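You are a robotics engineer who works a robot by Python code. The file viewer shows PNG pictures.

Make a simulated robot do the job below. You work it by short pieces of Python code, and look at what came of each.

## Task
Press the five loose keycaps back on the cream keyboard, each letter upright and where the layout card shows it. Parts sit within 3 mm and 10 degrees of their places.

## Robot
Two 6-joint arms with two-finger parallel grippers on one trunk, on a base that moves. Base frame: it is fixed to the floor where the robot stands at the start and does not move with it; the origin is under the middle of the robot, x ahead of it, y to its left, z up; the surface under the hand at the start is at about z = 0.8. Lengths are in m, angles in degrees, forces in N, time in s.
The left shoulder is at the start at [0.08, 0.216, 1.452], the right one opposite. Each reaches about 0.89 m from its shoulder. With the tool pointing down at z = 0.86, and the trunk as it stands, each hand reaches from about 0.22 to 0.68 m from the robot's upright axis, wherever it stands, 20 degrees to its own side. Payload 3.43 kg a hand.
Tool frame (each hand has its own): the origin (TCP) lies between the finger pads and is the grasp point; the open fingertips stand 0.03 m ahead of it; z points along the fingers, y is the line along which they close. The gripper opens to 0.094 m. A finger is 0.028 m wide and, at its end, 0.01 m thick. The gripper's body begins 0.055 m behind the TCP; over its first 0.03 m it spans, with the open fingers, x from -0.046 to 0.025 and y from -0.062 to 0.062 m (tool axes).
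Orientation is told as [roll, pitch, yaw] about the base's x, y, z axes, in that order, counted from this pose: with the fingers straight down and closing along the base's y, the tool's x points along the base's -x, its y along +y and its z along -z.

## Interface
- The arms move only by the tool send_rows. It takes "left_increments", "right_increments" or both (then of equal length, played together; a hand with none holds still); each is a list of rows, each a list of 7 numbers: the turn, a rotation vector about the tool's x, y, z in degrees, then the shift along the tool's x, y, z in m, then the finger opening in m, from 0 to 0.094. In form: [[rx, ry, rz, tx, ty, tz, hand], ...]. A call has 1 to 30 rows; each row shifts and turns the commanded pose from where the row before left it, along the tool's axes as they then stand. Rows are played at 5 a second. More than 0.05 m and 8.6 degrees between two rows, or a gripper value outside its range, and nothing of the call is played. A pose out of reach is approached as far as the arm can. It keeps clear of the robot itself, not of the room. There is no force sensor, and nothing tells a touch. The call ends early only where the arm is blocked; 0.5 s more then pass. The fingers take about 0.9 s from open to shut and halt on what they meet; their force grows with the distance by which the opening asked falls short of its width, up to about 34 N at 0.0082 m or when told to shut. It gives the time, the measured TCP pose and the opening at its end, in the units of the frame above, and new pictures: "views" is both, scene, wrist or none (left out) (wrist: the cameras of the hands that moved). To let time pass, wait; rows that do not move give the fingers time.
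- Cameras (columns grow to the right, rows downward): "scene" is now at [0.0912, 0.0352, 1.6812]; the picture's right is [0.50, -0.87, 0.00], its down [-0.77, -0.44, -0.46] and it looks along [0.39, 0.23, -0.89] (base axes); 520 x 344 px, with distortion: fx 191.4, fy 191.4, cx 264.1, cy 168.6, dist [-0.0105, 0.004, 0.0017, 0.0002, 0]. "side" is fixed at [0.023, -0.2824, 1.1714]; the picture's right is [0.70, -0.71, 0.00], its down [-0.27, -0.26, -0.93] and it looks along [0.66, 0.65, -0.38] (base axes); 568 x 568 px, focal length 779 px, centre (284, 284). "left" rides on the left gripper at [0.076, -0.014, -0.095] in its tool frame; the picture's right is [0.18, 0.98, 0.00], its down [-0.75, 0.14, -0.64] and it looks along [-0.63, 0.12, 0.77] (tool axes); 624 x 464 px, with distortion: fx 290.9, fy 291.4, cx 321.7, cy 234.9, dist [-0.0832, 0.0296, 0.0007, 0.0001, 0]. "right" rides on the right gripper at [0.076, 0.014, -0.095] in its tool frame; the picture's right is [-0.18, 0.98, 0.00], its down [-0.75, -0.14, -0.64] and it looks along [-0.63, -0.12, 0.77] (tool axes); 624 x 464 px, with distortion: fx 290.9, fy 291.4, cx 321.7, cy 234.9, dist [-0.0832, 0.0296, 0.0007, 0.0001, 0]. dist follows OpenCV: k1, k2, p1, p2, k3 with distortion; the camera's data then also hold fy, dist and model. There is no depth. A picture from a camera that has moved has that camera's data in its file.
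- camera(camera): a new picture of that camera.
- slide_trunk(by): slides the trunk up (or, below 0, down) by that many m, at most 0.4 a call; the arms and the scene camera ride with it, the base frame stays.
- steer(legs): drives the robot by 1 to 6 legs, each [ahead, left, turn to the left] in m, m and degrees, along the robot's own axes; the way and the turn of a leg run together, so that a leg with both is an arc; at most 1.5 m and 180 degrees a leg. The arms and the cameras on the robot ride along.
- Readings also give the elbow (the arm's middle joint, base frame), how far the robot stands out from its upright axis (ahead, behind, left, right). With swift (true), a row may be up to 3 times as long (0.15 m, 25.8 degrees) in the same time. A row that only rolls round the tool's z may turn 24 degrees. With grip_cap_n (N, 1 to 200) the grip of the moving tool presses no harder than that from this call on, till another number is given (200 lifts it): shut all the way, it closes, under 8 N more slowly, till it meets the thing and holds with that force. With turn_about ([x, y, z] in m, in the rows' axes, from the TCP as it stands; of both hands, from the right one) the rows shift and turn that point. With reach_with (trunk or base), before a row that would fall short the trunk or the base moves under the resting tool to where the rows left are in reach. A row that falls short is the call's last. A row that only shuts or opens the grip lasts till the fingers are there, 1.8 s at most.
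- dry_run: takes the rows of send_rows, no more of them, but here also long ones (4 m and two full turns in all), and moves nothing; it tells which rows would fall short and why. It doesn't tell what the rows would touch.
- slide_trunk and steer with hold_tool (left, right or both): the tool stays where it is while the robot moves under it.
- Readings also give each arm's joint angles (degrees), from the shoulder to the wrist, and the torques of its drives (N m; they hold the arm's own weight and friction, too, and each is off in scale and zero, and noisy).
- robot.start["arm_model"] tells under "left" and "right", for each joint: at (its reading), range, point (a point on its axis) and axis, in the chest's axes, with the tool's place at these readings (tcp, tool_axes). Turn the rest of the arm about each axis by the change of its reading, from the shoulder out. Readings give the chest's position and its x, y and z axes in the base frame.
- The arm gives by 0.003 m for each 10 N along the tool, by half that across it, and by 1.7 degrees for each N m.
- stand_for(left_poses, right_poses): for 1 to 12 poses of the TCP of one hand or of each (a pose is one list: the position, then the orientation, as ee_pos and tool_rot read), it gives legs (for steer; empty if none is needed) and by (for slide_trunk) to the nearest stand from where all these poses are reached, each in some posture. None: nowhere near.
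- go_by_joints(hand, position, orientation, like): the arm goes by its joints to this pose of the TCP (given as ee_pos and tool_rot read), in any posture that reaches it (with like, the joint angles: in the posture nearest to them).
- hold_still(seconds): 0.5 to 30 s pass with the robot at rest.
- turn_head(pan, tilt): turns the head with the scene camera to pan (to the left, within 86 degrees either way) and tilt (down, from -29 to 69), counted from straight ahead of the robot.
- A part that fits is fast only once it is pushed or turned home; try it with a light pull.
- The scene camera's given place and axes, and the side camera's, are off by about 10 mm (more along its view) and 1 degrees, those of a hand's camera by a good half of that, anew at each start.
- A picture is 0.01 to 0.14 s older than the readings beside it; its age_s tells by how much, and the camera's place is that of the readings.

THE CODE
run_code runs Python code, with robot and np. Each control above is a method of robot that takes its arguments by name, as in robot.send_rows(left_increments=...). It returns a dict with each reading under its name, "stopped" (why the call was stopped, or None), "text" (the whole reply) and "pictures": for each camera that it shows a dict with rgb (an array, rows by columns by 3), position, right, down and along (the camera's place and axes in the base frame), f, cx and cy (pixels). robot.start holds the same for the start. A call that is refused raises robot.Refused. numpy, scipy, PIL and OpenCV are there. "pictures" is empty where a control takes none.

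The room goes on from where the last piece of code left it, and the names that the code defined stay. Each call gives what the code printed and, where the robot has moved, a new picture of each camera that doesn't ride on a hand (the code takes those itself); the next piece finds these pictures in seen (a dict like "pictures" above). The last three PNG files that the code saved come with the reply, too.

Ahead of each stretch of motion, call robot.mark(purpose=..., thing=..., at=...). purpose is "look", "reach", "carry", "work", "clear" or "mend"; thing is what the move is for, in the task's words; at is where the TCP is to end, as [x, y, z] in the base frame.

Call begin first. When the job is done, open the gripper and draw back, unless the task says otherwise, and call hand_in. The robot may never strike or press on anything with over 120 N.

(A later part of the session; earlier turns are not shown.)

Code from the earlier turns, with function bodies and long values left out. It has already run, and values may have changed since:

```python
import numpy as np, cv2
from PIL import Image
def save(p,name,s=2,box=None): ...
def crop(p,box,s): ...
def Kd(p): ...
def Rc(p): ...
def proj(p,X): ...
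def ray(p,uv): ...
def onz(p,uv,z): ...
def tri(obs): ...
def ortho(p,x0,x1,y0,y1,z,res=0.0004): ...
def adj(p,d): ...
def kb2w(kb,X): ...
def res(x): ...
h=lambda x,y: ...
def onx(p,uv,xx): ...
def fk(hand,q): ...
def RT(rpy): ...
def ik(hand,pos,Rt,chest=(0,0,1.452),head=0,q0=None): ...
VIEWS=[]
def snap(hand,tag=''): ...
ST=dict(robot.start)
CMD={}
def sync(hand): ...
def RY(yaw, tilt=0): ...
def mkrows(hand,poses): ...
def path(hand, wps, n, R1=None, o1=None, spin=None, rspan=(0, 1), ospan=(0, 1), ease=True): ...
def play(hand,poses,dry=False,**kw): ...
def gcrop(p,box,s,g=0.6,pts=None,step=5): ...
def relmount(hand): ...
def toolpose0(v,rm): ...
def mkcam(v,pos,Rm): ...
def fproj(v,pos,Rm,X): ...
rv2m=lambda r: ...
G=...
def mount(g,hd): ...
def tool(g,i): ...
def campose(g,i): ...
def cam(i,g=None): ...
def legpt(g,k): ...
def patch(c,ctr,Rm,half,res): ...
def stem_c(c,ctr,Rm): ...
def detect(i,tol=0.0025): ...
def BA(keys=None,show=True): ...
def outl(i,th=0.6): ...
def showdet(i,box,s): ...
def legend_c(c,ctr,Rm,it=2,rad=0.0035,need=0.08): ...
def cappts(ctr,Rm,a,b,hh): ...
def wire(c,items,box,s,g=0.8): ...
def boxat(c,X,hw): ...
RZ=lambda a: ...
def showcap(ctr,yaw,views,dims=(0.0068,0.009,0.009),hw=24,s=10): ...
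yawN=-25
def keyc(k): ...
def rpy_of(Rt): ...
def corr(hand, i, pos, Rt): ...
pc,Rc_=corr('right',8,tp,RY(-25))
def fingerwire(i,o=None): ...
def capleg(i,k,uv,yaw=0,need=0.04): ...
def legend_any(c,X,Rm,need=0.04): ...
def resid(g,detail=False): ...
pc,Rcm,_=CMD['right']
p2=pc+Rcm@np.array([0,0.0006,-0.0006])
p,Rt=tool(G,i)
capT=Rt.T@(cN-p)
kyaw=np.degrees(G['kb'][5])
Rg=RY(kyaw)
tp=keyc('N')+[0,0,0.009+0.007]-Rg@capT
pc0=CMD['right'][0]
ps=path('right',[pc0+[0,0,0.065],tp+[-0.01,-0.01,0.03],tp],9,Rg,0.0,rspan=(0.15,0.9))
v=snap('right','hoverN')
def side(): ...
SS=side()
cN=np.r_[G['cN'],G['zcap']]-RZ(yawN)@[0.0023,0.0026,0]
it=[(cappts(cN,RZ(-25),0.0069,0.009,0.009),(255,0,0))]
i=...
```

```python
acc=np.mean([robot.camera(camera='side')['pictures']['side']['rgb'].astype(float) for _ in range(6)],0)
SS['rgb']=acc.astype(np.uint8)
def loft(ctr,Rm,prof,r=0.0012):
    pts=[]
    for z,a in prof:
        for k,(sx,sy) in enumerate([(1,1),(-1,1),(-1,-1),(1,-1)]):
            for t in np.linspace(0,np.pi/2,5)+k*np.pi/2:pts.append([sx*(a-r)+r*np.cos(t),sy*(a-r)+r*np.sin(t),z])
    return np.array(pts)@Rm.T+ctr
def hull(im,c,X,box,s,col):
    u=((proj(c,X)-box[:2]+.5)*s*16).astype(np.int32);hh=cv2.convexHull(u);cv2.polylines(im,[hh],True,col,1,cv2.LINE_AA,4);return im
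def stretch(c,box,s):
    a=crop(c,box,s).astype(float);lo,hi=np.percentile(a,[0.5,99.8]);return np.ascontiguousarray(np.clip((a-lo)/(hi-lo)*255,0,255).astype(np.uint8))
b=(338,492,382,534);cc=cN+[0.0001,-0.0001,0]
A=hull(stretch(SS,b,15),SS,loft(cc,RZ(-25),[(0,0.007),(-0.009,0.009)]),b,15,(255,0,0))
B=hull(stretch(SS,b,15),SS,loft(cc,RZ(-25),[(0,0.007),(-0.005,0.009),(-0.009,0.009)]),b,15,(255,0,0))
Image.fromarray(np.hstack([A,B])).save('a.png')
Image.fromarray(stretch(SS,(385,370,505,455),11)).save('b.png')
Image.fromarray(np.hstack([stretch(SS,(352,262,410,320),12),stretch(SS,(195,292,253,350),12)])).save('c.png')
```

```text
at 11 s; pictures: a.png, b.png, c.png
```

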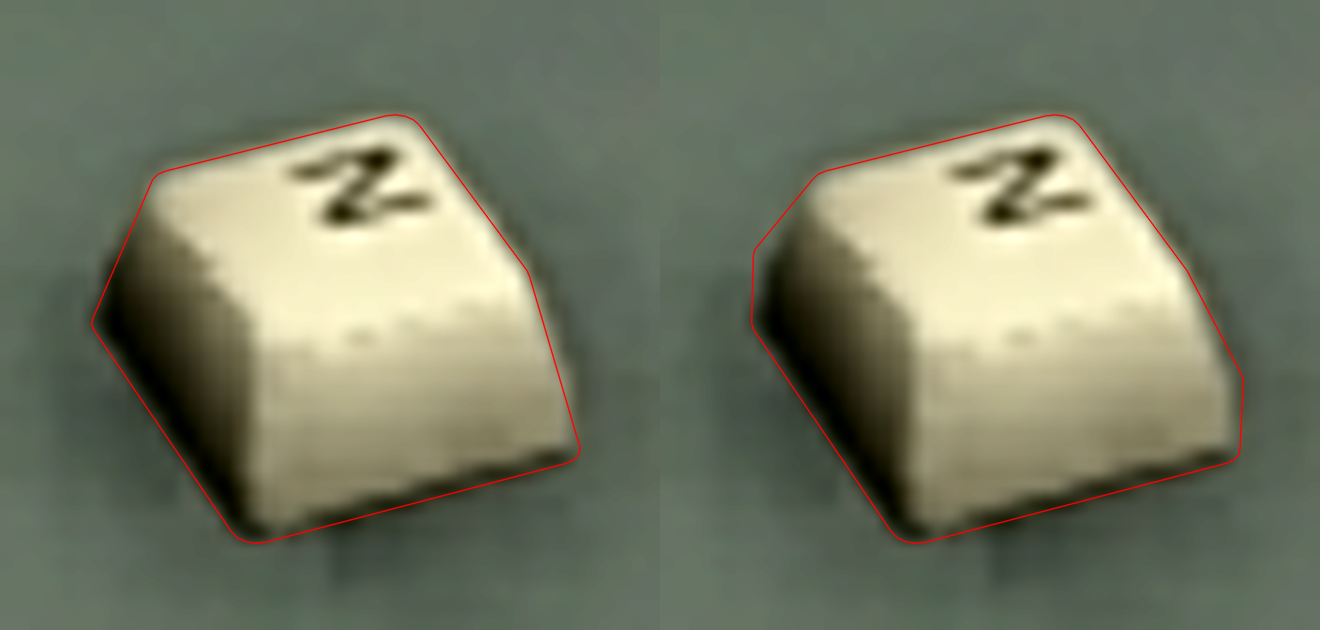

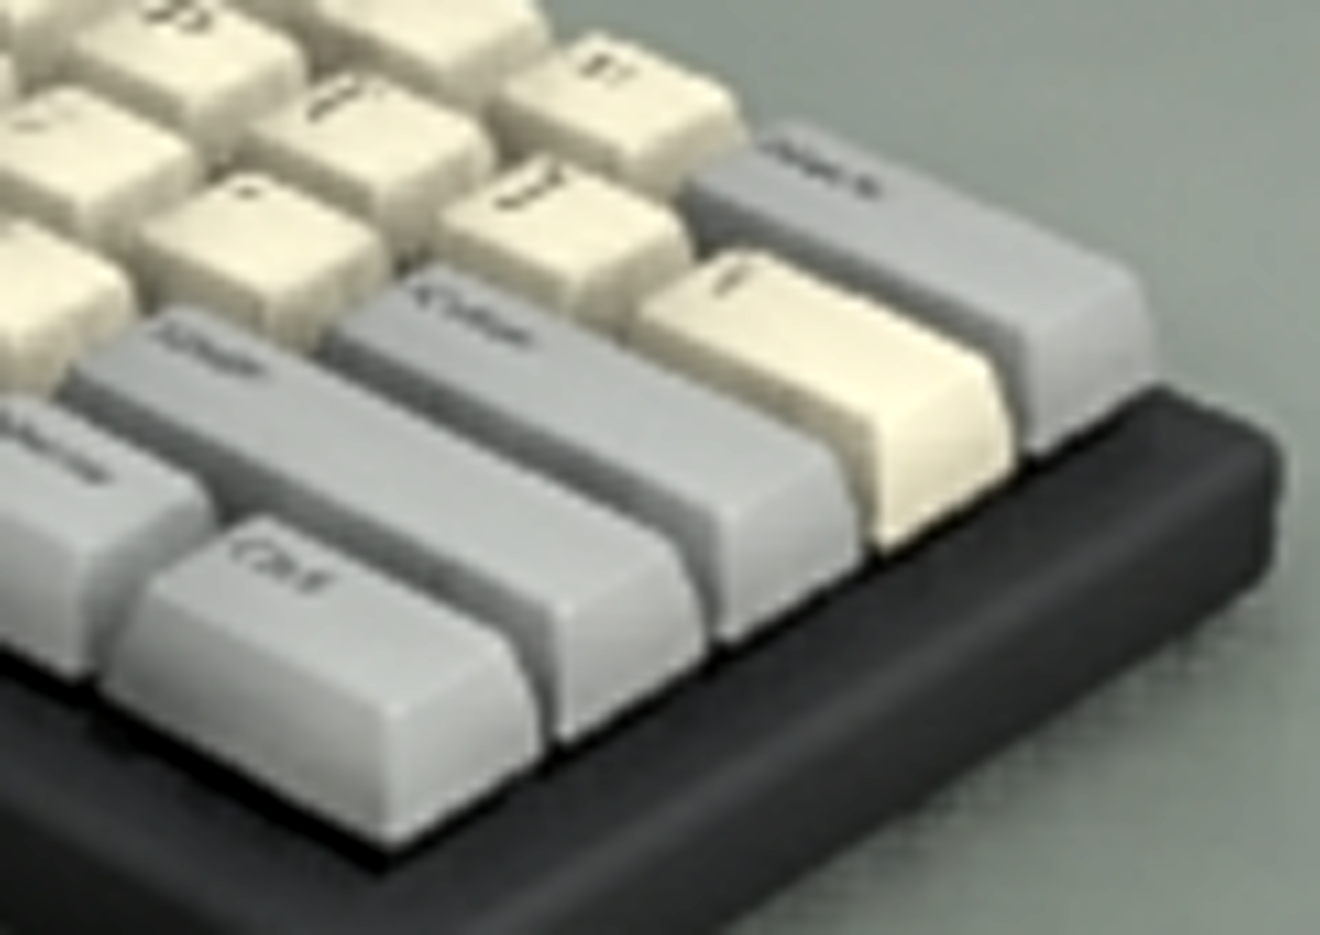

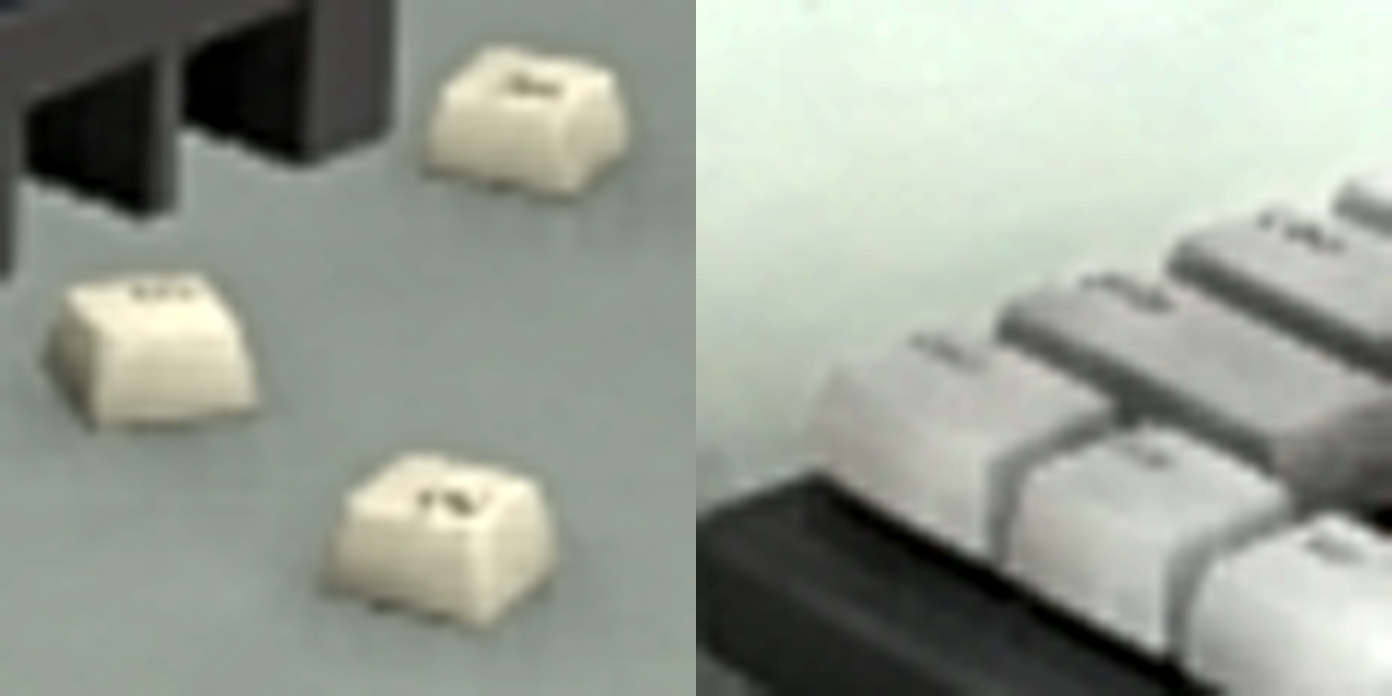

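```python
DIM=(0.0069,0.009,0.0081)
cN=cN+[0.0001,-0.0001,0]
tp=cN+[0,0,0.03-0.0067]
robot.mark(purpose='mend',thing='N keycap',at=tp.tolist())
pc0=CMD['right'][0];pc=tp+[-0.0003,0.0008,0.0013]
ps=path('right',[pc0+[-0.02,-0.02,0.025],pc+[0,0,0.07],pc+[0,0,0.035],pc],10,Rc_,0.028,rspan=(0,0.7),ospan=(0,0.4))
play('right',ps);v=snap('right','atN2');i=len(VIEWS)-1
print(detect(i));capleg(i,'N',proj(cam(i),[*G['cN'],G['zcap'][0]])[0])
BA(show=False);p,Rt=tool(G,i);cN=np.r_[G['cN'],G['zcap']]-RZ(yawN)@[0.0023,0.0026,0]
print('tool',p,rpy_of(Rt),'cap in tool',Rt.T@(cN-p)*1000)
Image.fromarray(wire(cam(i),[(cappts(cN,RZ(-25),*DIM),(255,0,0))]+fingerwire(i),(265,145,385,245),10,0.5)).save('a.png')
Image.fromarray(wire(side(),[(cappts(cN,RZ(-25),*DIM),(255,0,0))]+fingerwire(i),(315,465,415,550),10,0.5)).save('b.png')
```

```text
right t 13.6 stopped None pos [0.3785, 0.002, 0.8324] rot [0.0, 0.0, -24.5] open 0.028 | cmd [0.3782 0.0003 0.8325] 
   q [-34.9, 2.6, 0.0, 94.7, 0.0, -97.3, 32.9] tq [-0.19, 8.35, -2.26, 9.59, 0.49, 0.36, -0.03]
('90OPL', '')
12 N (array([327.6111, 201.287 ]), array([0.3821, 0.0012, 0.8079]))
tool [0.3784 0.0007 0.8317] [  0.0197  -0.0057 -24.6537] cap in tool [-0.328  -0.9749 23.4619]
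at 14 s; pictures: scene, side, a.png, b.png
```

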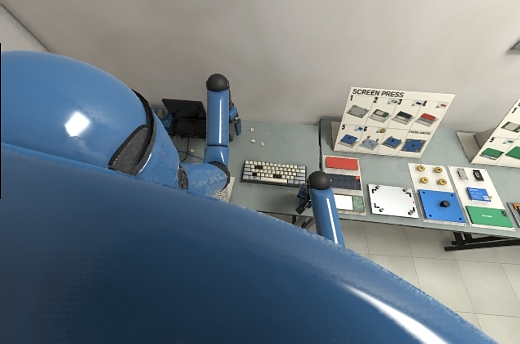

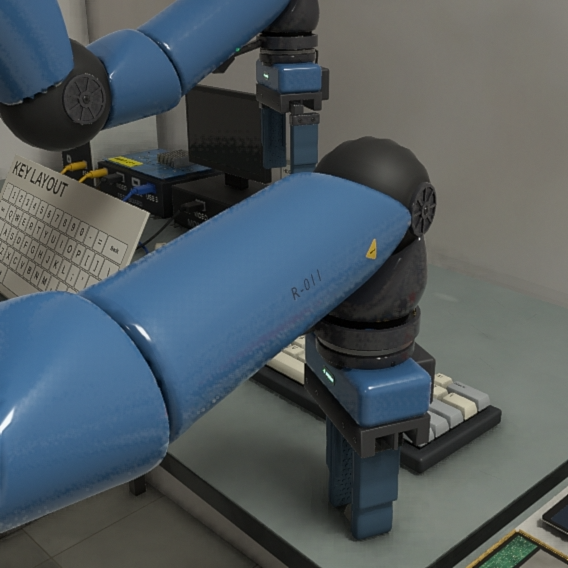

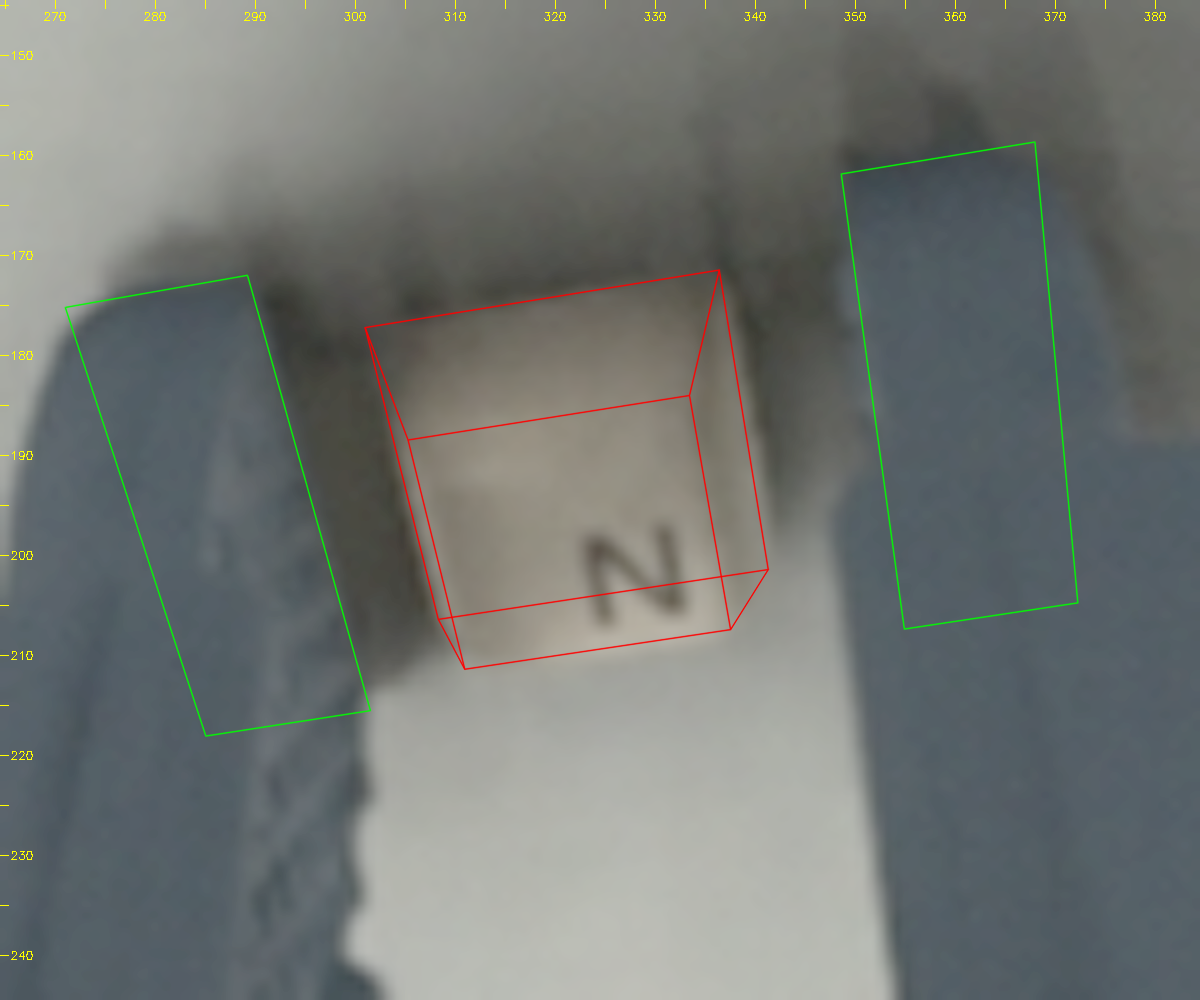

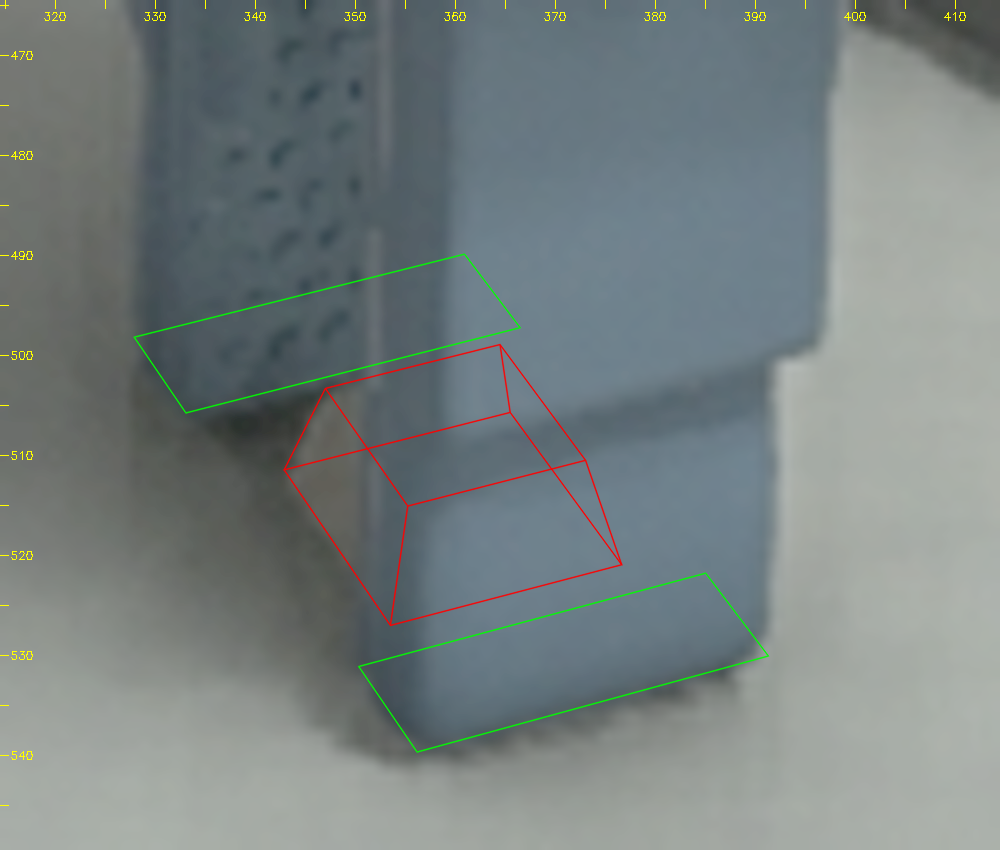

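```python
pc,Rcm,_=CMD['right']
p2=pc+Rcm@np.array([0,-0.0006,0.0004])
play('right',[(p2,Rcm,0.022),(p2,Rcm,0.0)],grip_cap_n=6)
v=snap('right','gripN2');i=len(VIEWS)-1;detect(i)
robot.mark(purpose='carry',thing='N keycap',at=(keyc('N')+[0,0,0.031]).tolist())
play('right',path('right',[p2+[0,0,0.035]],4,Rcm,0.0))
v2=snap('right','liftN');j=len(VIEWS)-1;detect(j)
Image.fromarray(np.hstack([gcrop(v,(285,155,360,230),9,0.5),gcrop(v2,(285,155,360,230),9,0.5)])).save('a.png')
```

```text
right t 15.6 stopped None pos [0.378, 0.0006, 0.8327] rot [0.0, 0.0, -24.5] open 0.0171 | cmd [ 0.3779 -0.0002  0.8321] 
   q [-34.9, 2.6, 0.0, 94.9, 0.0, -97.4, 32.8] tq [-0.58, 8.48, -2.68, 8.89, 0.65, 0.35, -0.02]
right t 16.8 stopped None pos [0.3771, 0.001, 0.8671] rot [0.1, -0.1, -24.5] open 0.0 | cmd [ 0.3779 -0.0002  0.8671] 
   q [-35.0, 2.7, 0.0, 100.7, 0.0, -103.3, 32.9] tq [-0.68, 9.58, -2.06, 9.23, 0.61, 0.26, 0.02]
at 17 s; pictures: scene, side, a.png
```

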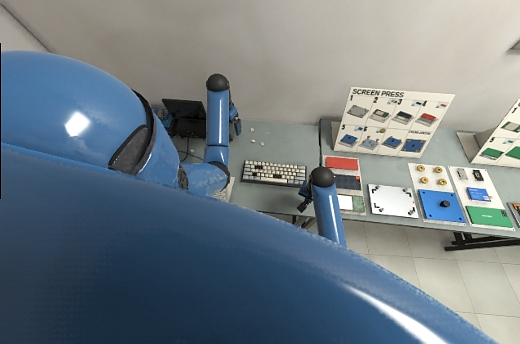

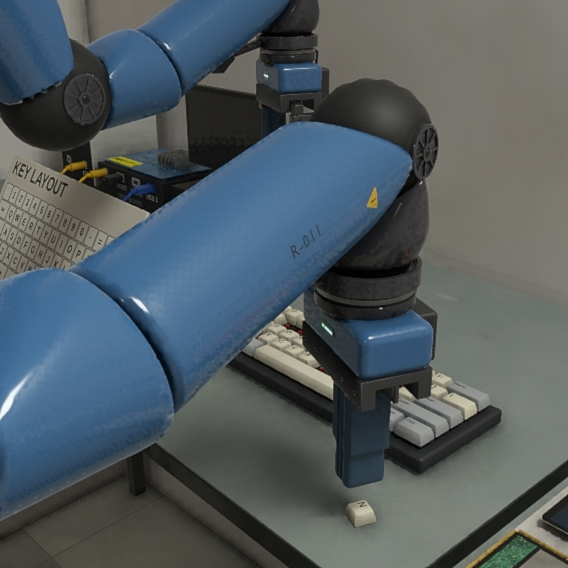

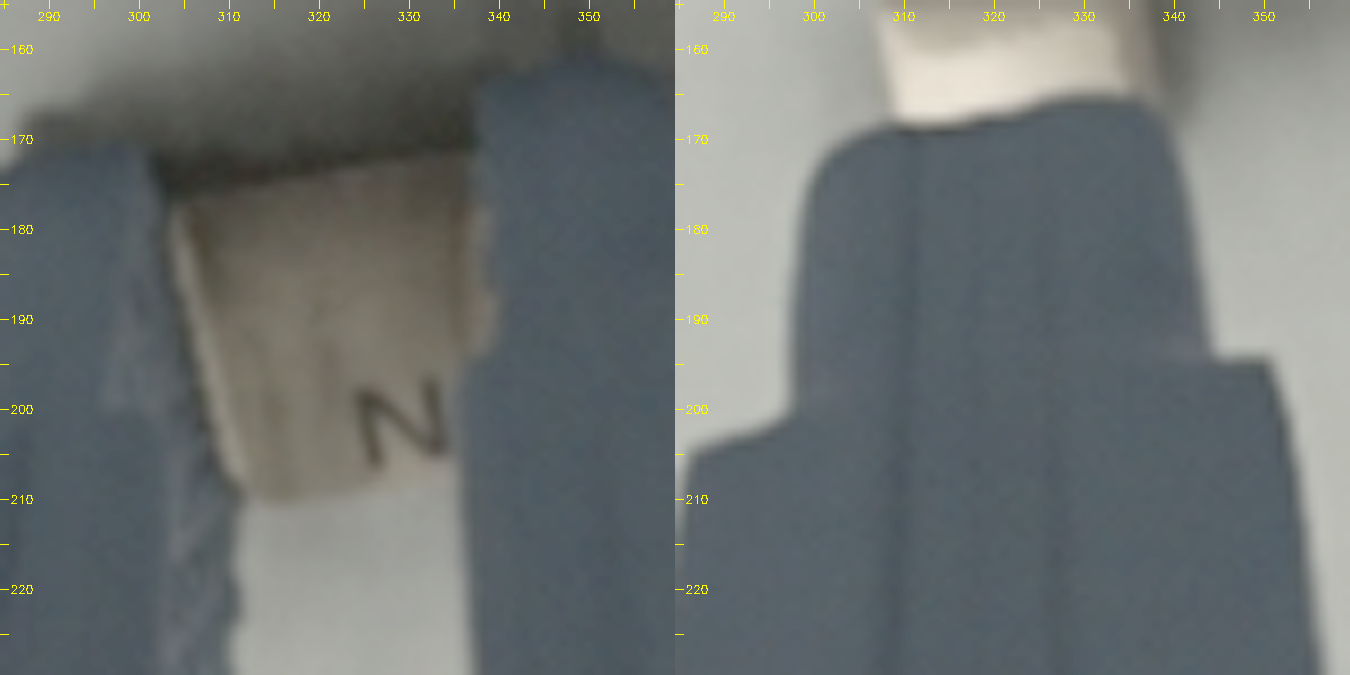

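```python
SS=side();r_=legend_any(SS,np.r_[G['cN'],G['zcap']],np.eye(3));print('legend now',r_,G['cN'])
cN=r_[1]-RZ(yawN)@[0.0023,0.0026,0]
robot.mark(purpose='mend',thing='N keycap',at=(cN+[0,0,0.022]).tolist())
pc=np.r_[CMD['right'][0][:2],0.8304]
ps=path('right',[pc],5,Rcm,0.024,ospan=(0,0.2))
play('right',ps);v=snap('right','atN3');i=len(VIEWS)-1;detect(i)
v['caps']['N2']=legend_any(cam(i),r_[1],np.eye(3))[0];G['cN2']=r_[1][:2].copy()
SS['tag']='N2';SS['hand']='side';SS['leg']={};SS['stem']={};SS['caps']={'N2':r_[0]};VIEWS.append(SS)
BA(show=False);p,Rt=tool(G,i);cN=np.r_[G['cN2'],G['zcap']]-RZ(yawN)@[0.0023,0.0026,0]
print('tool',p,rpy_of(Rt),'cap in tool',Rt.T@(cN-p)*1000)
Image.fromarray(wire(cam(i),[(cappts(cN,RZ(-25),*DIM),(255,0,0))]+fingerwire(i),(265,145,385,245),10,0.5)).save('a.png')
Image.fromarray(wire(side(),[(cappts(cN,RZ(-25),*DIM),(255,0,0))]+fingerwire(i),(315,465,415,550),10,0.5)).save('b.png')
```

```text
legend now (array([361.3086, 503.8784]), array([0.3816, 0.0011, 0.8082])) [0.3815 0.0011]
right t 18.1 stopped None pos [0.3775, -0.0007, 0.83] rot [0.0, 0.0, -24.5] open 0.0241 | cmd [ 0.3779 -0.0002  0.8304] 
   q [-34.8, 2.6, 0.0, 94.5, 0.0, -97.0, 32.8] tq [-0.64, 8.46, -2.34, 8.76, 0.47, 0.23, -0.04]
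tool [ 0.3774 -0.0004  0.8306] [  0.0019   0.0266 -24.6097] cap in tool [-0.5773 -0.08   22.1217]
at 18 s; pictures: scene, side, a.png, b.png
```

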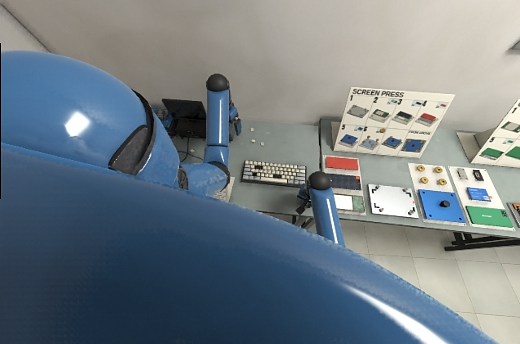

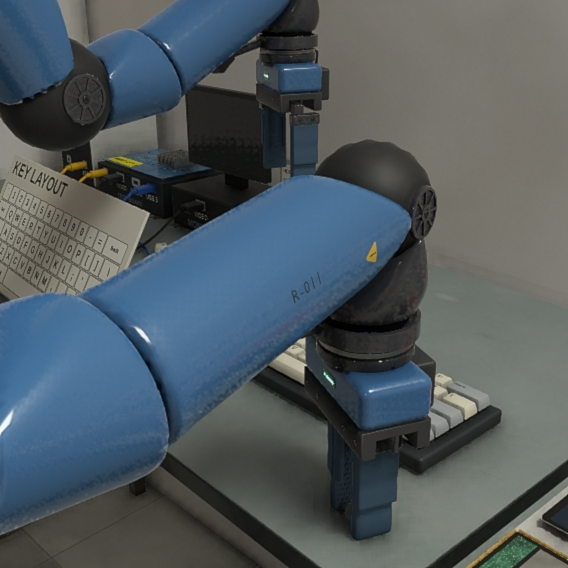

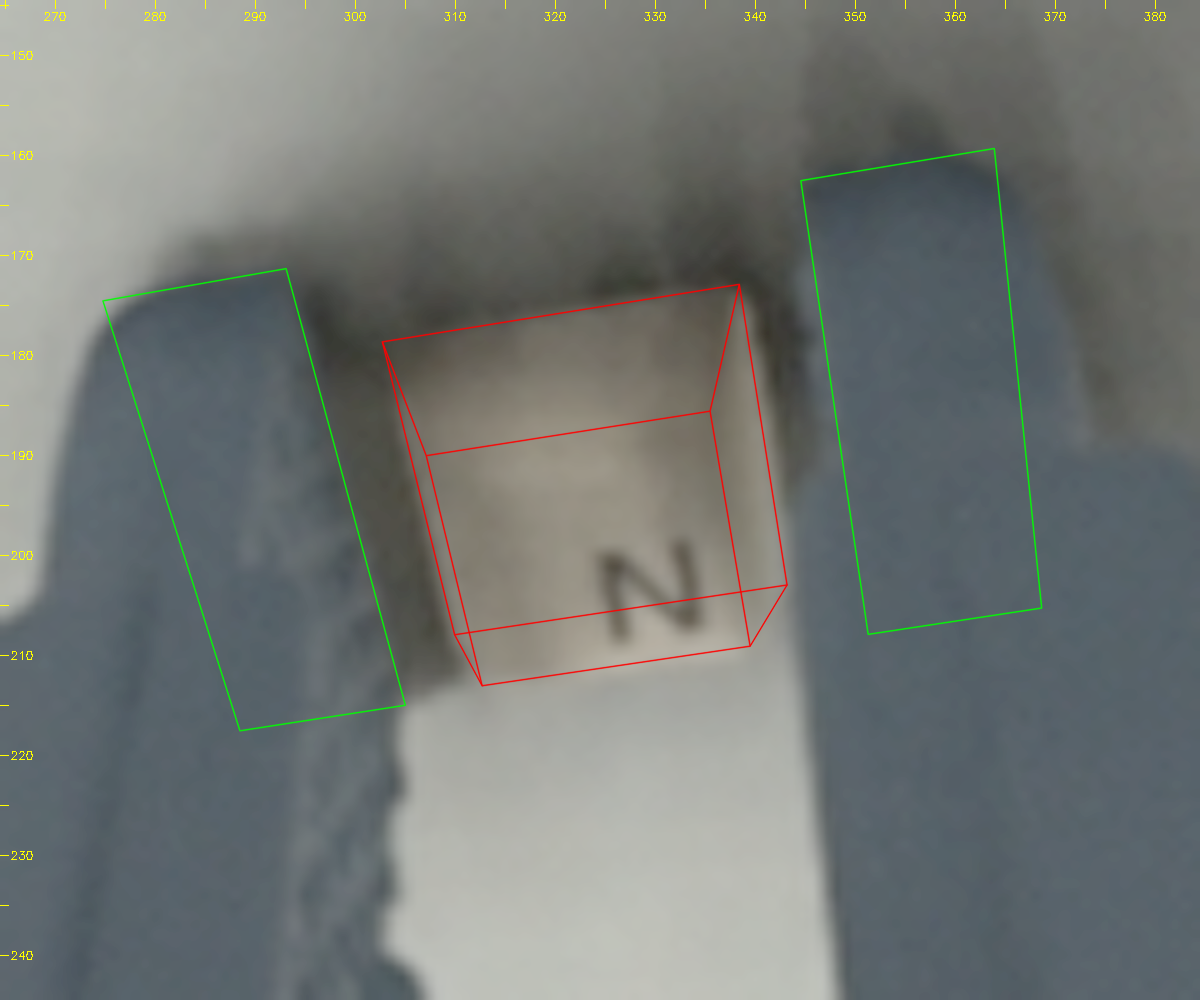

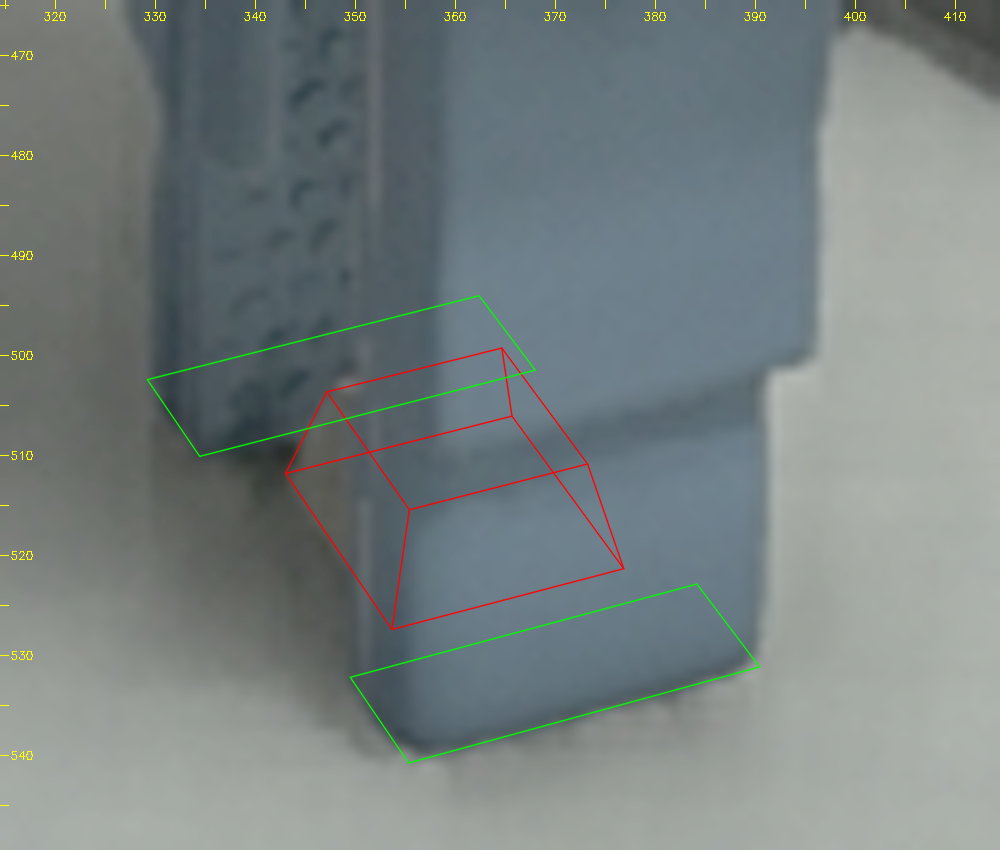

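```python
pc,Rcm,_=CMD['right']
play('right',[(pc,Rcm,0.0)],grip_cap_n=2)
v=snap('right','gripN3')
robot.mark(purpose='carry',thing='N keycap',at=(keyc('N')+[0,0,0.031]).tolist())
play('right',[(pc+[0,0,d],Rcm,0.0) for d in (0.001,0.003,0.007)])
v2=snap('right','liftN3');v3=snap('right','liftN3b')
Image.fromarray(np.hstack([gcrop(a,(290,155,355,230),7,0.5) for a in (v,v2,v3)])).save('a.png')
Image.fromarray(gcrop(side(),(315,465,415,550),10,0.5)).save('b.png')
```

```text
right t 19.6 stopped None pos [0.3774, -0.0004, 0.83] rot [0.1, 0.0, -24.5] open 0.0178 | cmd [ 0.3779 -0.0002  0.8304] 
   q [-34.8, 2.5, 0.0, 94.5, 0.1, -97.0, 32.8] tq [-0.71, 8.4, -2.41, 8.47, 0.56, 0.48, -0.01]
right t 21.7 stopped None pos [0.3783, -0.0001, 0.839] rot [0.1, -0.2, -24.8] open 0.0104 | cmd [ 0.3779 -0.0002  0.8374] 
   q [-34.8, 2.5, 0.0, 96.0, 0.0, -98.3, 32.8] tq [-1.19, 5.71, -2.26, 6.61, 0.55, 0.22, 0.08]
at 22 s; pictures: scene, side, a.png, b.png
```

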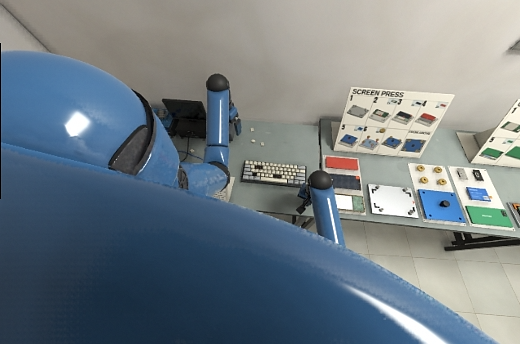

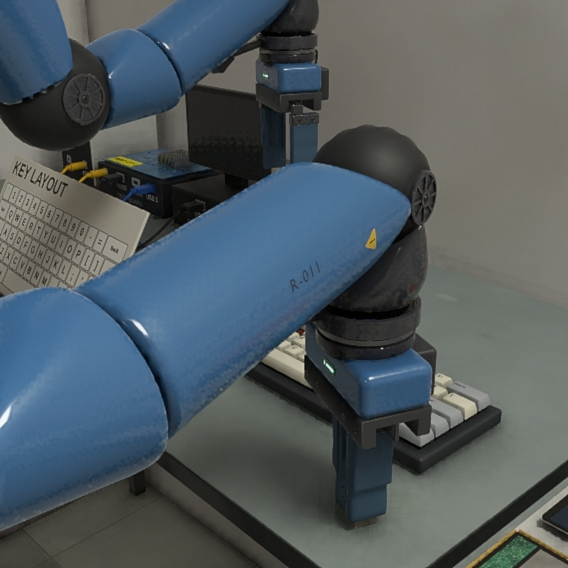

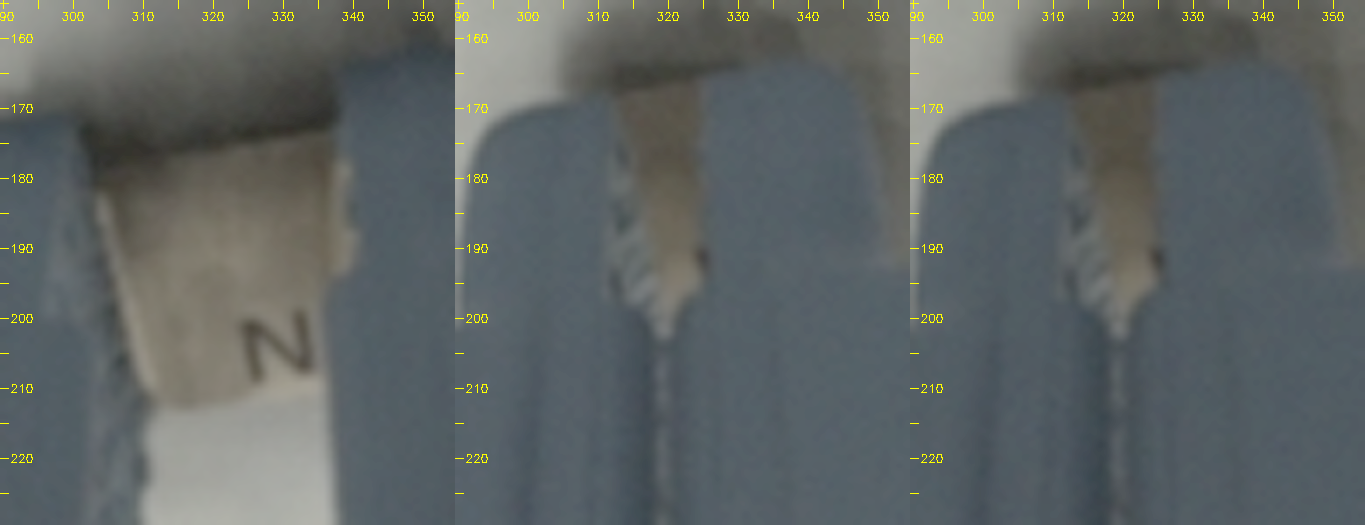

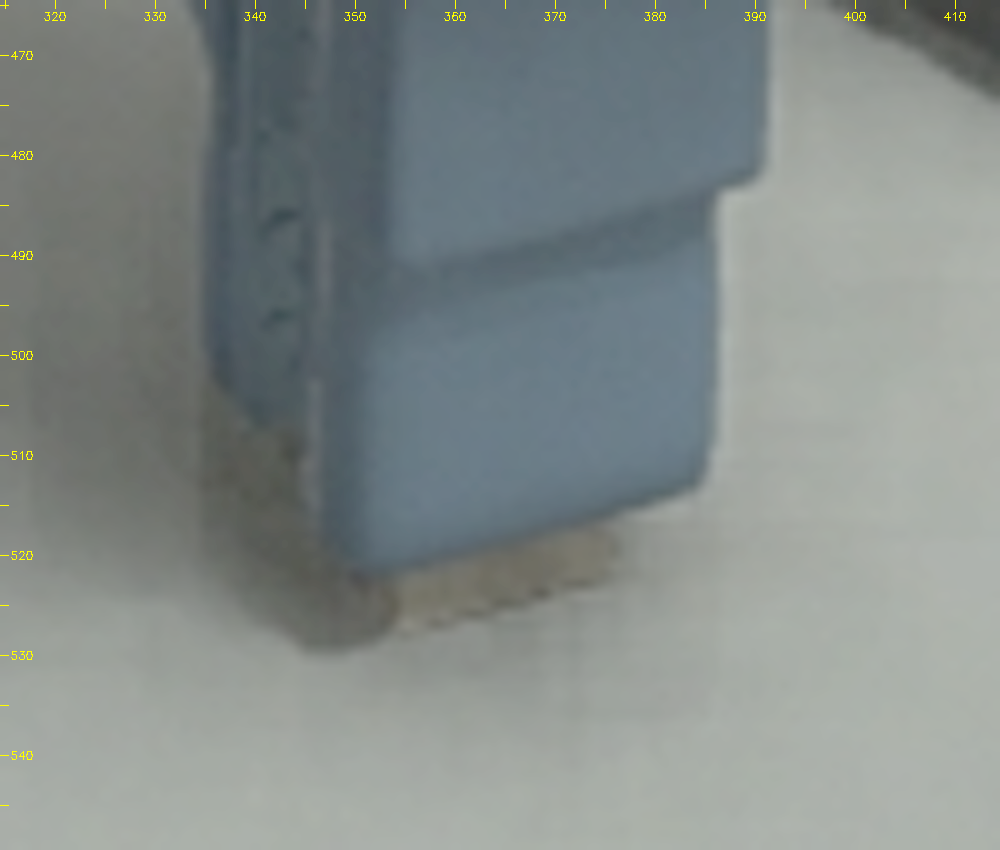

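```python
r=robot.hold_still(seconds=0.5);ST.update(r);print(r['text'])
v4=snap('right','top')
Image.fromarray(np.hstack([gcrop(a,(290,155,355,230),7,0.5) for a in (v2,v3,v4)])).save('a.png')
for j,a in enumerate(VIEWS):
    if a['hand']=='right' and j>8:print(j,a['tag'],a['tcp'],a['position'],a['open'],a['age_s'])
```

```text
clock: 22.5
left_ee_pos: [0.6691, 0.355, 0.9642]
left_tool_rot: [-0.1, -0.1, -26.7]
left_opening: 0.094
left_joint angles: [29.5, 20.7, 0.0, 94.3, 0.0, -114.9, -29.5]
left_joint torques: [0.8, 14.04, 0.08, 6.83, -0.14, -0.16, 0.03]
left_elbow: [0.3631, 0.3396, 1.0692]
right_ee_pos: [0.3779, -0.0, 0.839]
right_tool_rot: [0.0, 0.1, -24.8]
right_opening: 0.0003
right_joint angles: [-34.8, 2.7, 0.0, 95.9, 0.0, -98.6, 32.8]
right_joint torques: [-0.71, 6.63, -2.24, 6.55, 0.8, 0.87, -0.04]
right_elbow: [0.0608, -0.0452, 1.0331]
trunk travel left (down, up): [-0.724, 0.116]
robot x, y, heading: [0.0341, 0.1781, -26.5]
stands out: [0.538, 0.369, 0.507, 0.376]
chest position: [0.0337, 0.1761, 1.3931]
chest axes: [[0.893, -0.4501, 0.0006], [0.4501, 0.893, 0.0], [-0.0005, 0.0003, 1.0]]
head pan, tilt: [30.0, 62.9]
9 atN [ 0.3803 -0.0006  0.8335] [0.3174 0.0411 0.9276] 0.0251 0.015
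10 gripN [ 0.3799 -0.001   0.8346] [0.3175 0.0425 0.9307] 0.0152 0.036
11 hoverN [0.4928 0.1366 0.8694] [0.4189 0.1554 0.9652] 0.0 0.026
12 atN2 [0.3785 0.002  0.8324] [0.3162 0.0431 0.927 ] 0.028 0.034
13 gripN2 [0.378  0.0006 0.8327] [0.315  0.0437 0.9272] 0.0171 0.04
14 liftN [0.3771 0.001  0.8671] [0.3145 0.0455 0.9609] 0.0 0.043
15 atN3 [ 0.3775 -0.0007  0.83  ] [0.3153 0.0431 0.9256] 0.0241 0.03
17 gripN3 [ 0.3774 -0.0004  0.83  ] [0.3152 0.0432 0.9257] 0.0178 0.018
18 liftN3 [ 0.3783 -0.0001  0.839 ] [0.3152 0.0433 0.9336] 0.0104 0.026
19 liftN3b [ 0.3783 -0.0001  0.839 ] [0.3152 0.0433 0.9336] 0.0104 0.026
20 top [ 0.3779 -0.      0.839 ] [0.3163 0.0433 0.9346] 0.0003 0.037
at 23 s; pictures: scene, side, a.png
```

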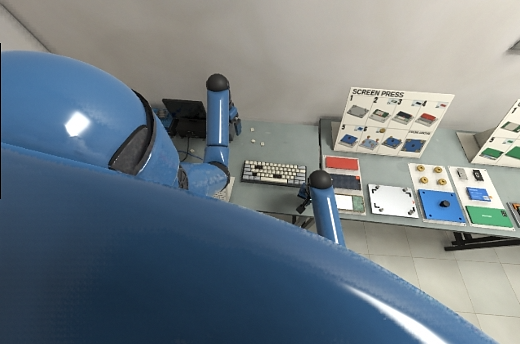

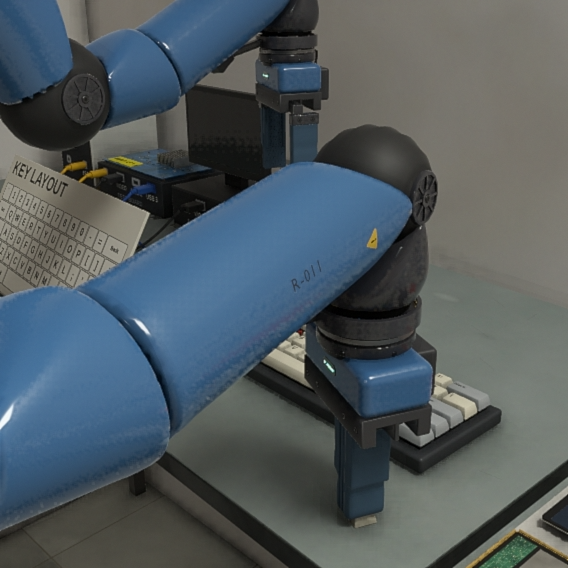

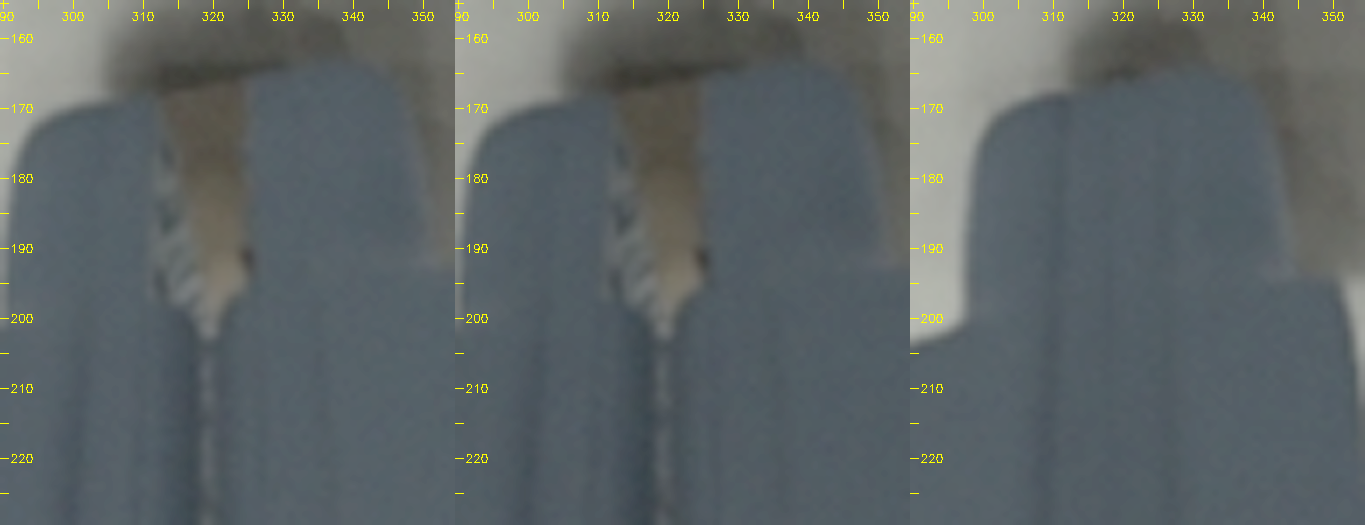

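```python
for j in (17,18,20):print(detect(j))
BA(show=False)
for j in (9,10,12,13,15,17,18,20):print(j,VIEWS[j]['tag'],tool(G,j)[0],VIEWS[j]['T0'][0])
print(G['zcap'],G['fing'],G['mright'])
SS=side()
it=[(cappts(cN,RZ(-25),*DIM),(255,0,0))]
Image.fromarray(np.hstack([wire(SS,it+fingerwire(20),(332,485,388,541),12,0.5),gcrop(SS,(332,485,388,541),12,0.5)])).save('a.png')
```

```text
('9OPL', '')
('9OPKL', '')
('90PKL', '')
9 atN [ 0.3796 -0.0017  0.8337] [ 0.3798 -0.001   0.8332]
10 gripN [ 0.38   -0.0004  0.8353] [ 0.3797 -0.0006  0.8352]
12 atN2 [0.3786 0.0009 0.8317] [0.3785 0.0012 0.8323]
13 gripN2 [0.3776 0.0004 0.8328] [0.3776 0.0007 0.8326]
15 atN3 [ 0.3775 -0.0003  0.8306] [ 0.3775 -0.0003  0.8304]
17 gripN3 [ 0.3774 -0.0001  0.8306] [ 0.3775 -0.0001  0.8304]
18 liftN3 [ 0.3776 -0.0004  0.839 ] [ 0.3781 -0.0001  0.839 ]
20 top [0.3779 0.0001 0.839 ] [0.3781 0.     0.8393]
[0.8085] [0.0134 0.0007 0.03  ] [ 0.077   0.013  -0.0988  0.0002  0.0024  0.0008]
at 23 s; pictures: a.png
```

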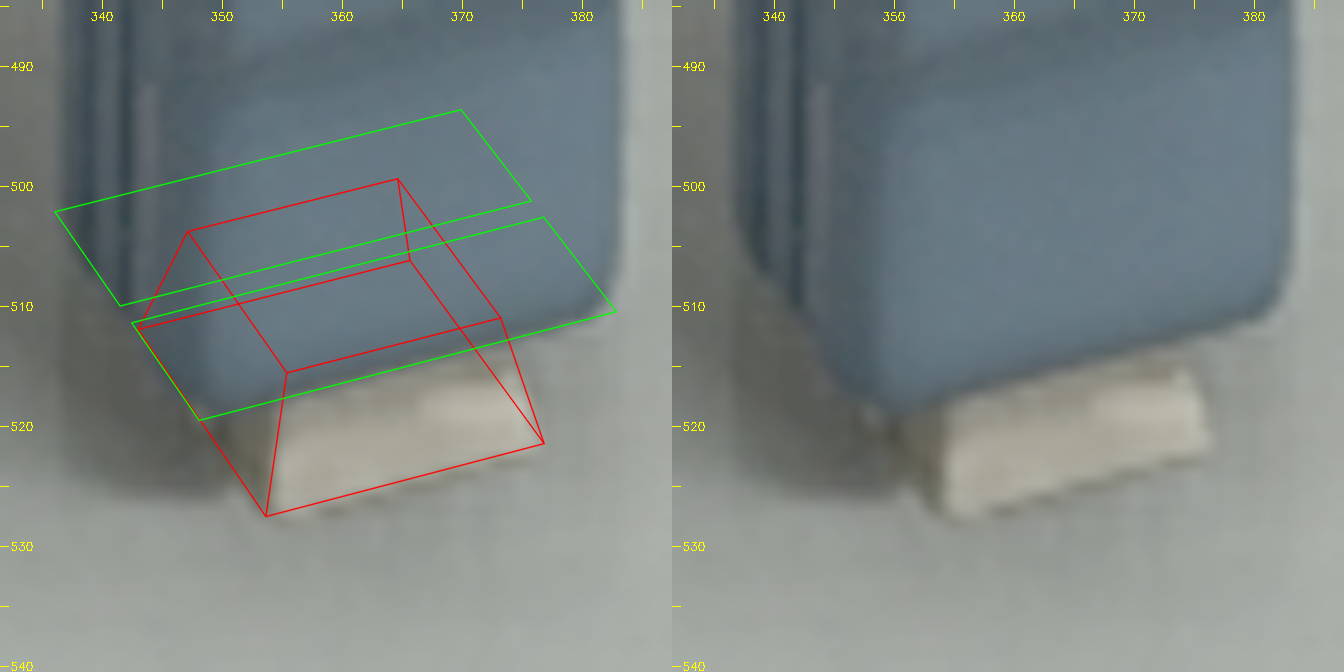

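```python
pc,Rcm,_=CMD['right'];b=np.r_[pc[:2],0]
robot.mark(purpose='mend',thing='N keycap',at=[0.378,0.0,0.83])
Z=lambda z:b+[0,0,z]
play('right',[(Z(0.842),Rcm,0.0),(Z(0.842),Rcm,0.024),(Z(0.840),Rcm,0.024),(Z(0.834),Rcm,0.024),(Z(0.8298),Rcm,0.024)],grip_cap_n=200)
va=snap('right','atN4')
play('right',[(Z(0.8298),Rcm,0.0)])
vb=snap('right','gripN4')
robot.mark(purpose='carry',thing='N keycap',at=(keyc('N')+[0,0,0.031]).tolist())
play('right',[(Z(0.8358),Rcm,0.0)])
vc=snap('right','liftN4')
Image.fromarray(np.hstack([gcrop(a,(290,155,355,230),7,0.5) for a in (va,vb,vc)])).save('a.png')
Image.fromarray(gcrop(side(),(315,465,415,550),10,0.5)).save('b.png')
```

```text
right t 24.1 stopped None pos [0.3779, -0.0005, 0.8301] rot [0.0, 0.1, -24.8] open 0.0244 | cmd [ 0.3779 -0.0002  0.8298] 
   q [-34.8, 2.5, 0.0, 94.5, 0.0, -97.1, 32.8] tq [-1.49, 7.04, -2.2, 7.8, 0.69, 0.99, 0.06]
right t 24.9 stopped None pos [0.377, -0.0013, 0.831] rot [-0.1, -0.1, -24.8] open 0.0164 | cmd [ 0.3779 -0.0002  0.8298] 
   q [-34.8, 2.5, 0.0, 94.6, -0.1, -97.1, 32.8] tq [-0.58, 7.2, -2.19, 8.11, 0.66, 0.76, -0.01]
right t 25.7 stopped stopped in row 1 (right hand): the arm was blocked; the commanded pose is now the measured one pos [0.378, -0.0016, 0.8385] rot [-0.1, -0.4, -24.8] open 0.0 | cmd [ 0.3779 -0.0002  0.8358] 
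   q [-34.8, 2.8, 0.0, 95.7, -0.2, -98.3, 32.8] tq [-2.09, 4.8, -2.23, 4.28, 1.19, 0.73, 0.03]
clock: 25.7
left_ee_pos: [0.6677, 0.3544, 0.9637]
left_tool_rot: [0.1, -0.1, -26.9]
left_opening: 0.094
left_joint angles: [29.5, 20.7, 0.0, 94.3, 0.0, -114.9, -29.5]
left_joint torques: [0.77, 13.67, 0.06, 6.86, -0.18, -0.22, 0.05]
left_elbow: [0.3631, 0.3396, 1.0692]
right_ee_pos: [0.378, -0.0016, 0.8385]
right_tool_rot: [-0.1, -0.4, -24.8]
right_opening: 0.0
right_joint angles: [-34.8, 2.8, 0.0, 95.7, -0.2, -98.3, 32.8]
right_joint torques: [-2.09, 4.8, -2.23, 4.28, 1.19, 0.73, 0.03]
right_elbow: [0.0616, -0.0456, 1.0322]
right joints allow a turn about the tool's z of: [140.0, -200.0]
trunk travel left (down, up): [-0.725, 0.115]
robot x, y, heading: [0.0341, 0.1779, -26.6]
stands out: [0.538, 0.369, 0.507, 0.376]
chest position: [0.0319, 0.1752, 1.3941]
chest axes: [[0.8929, -0.4503, 0.001], [0.4503, 0.8929, 0.0008], [-0.0013, -0.0003, 1.0]]
head pan, tilt: [30.0, 62.9]
stopped in row 1 (right hand): the arm was blocked; the commanded pose is now the measured one
at 26 s; pictures: scene, side, a.png, b.png
```

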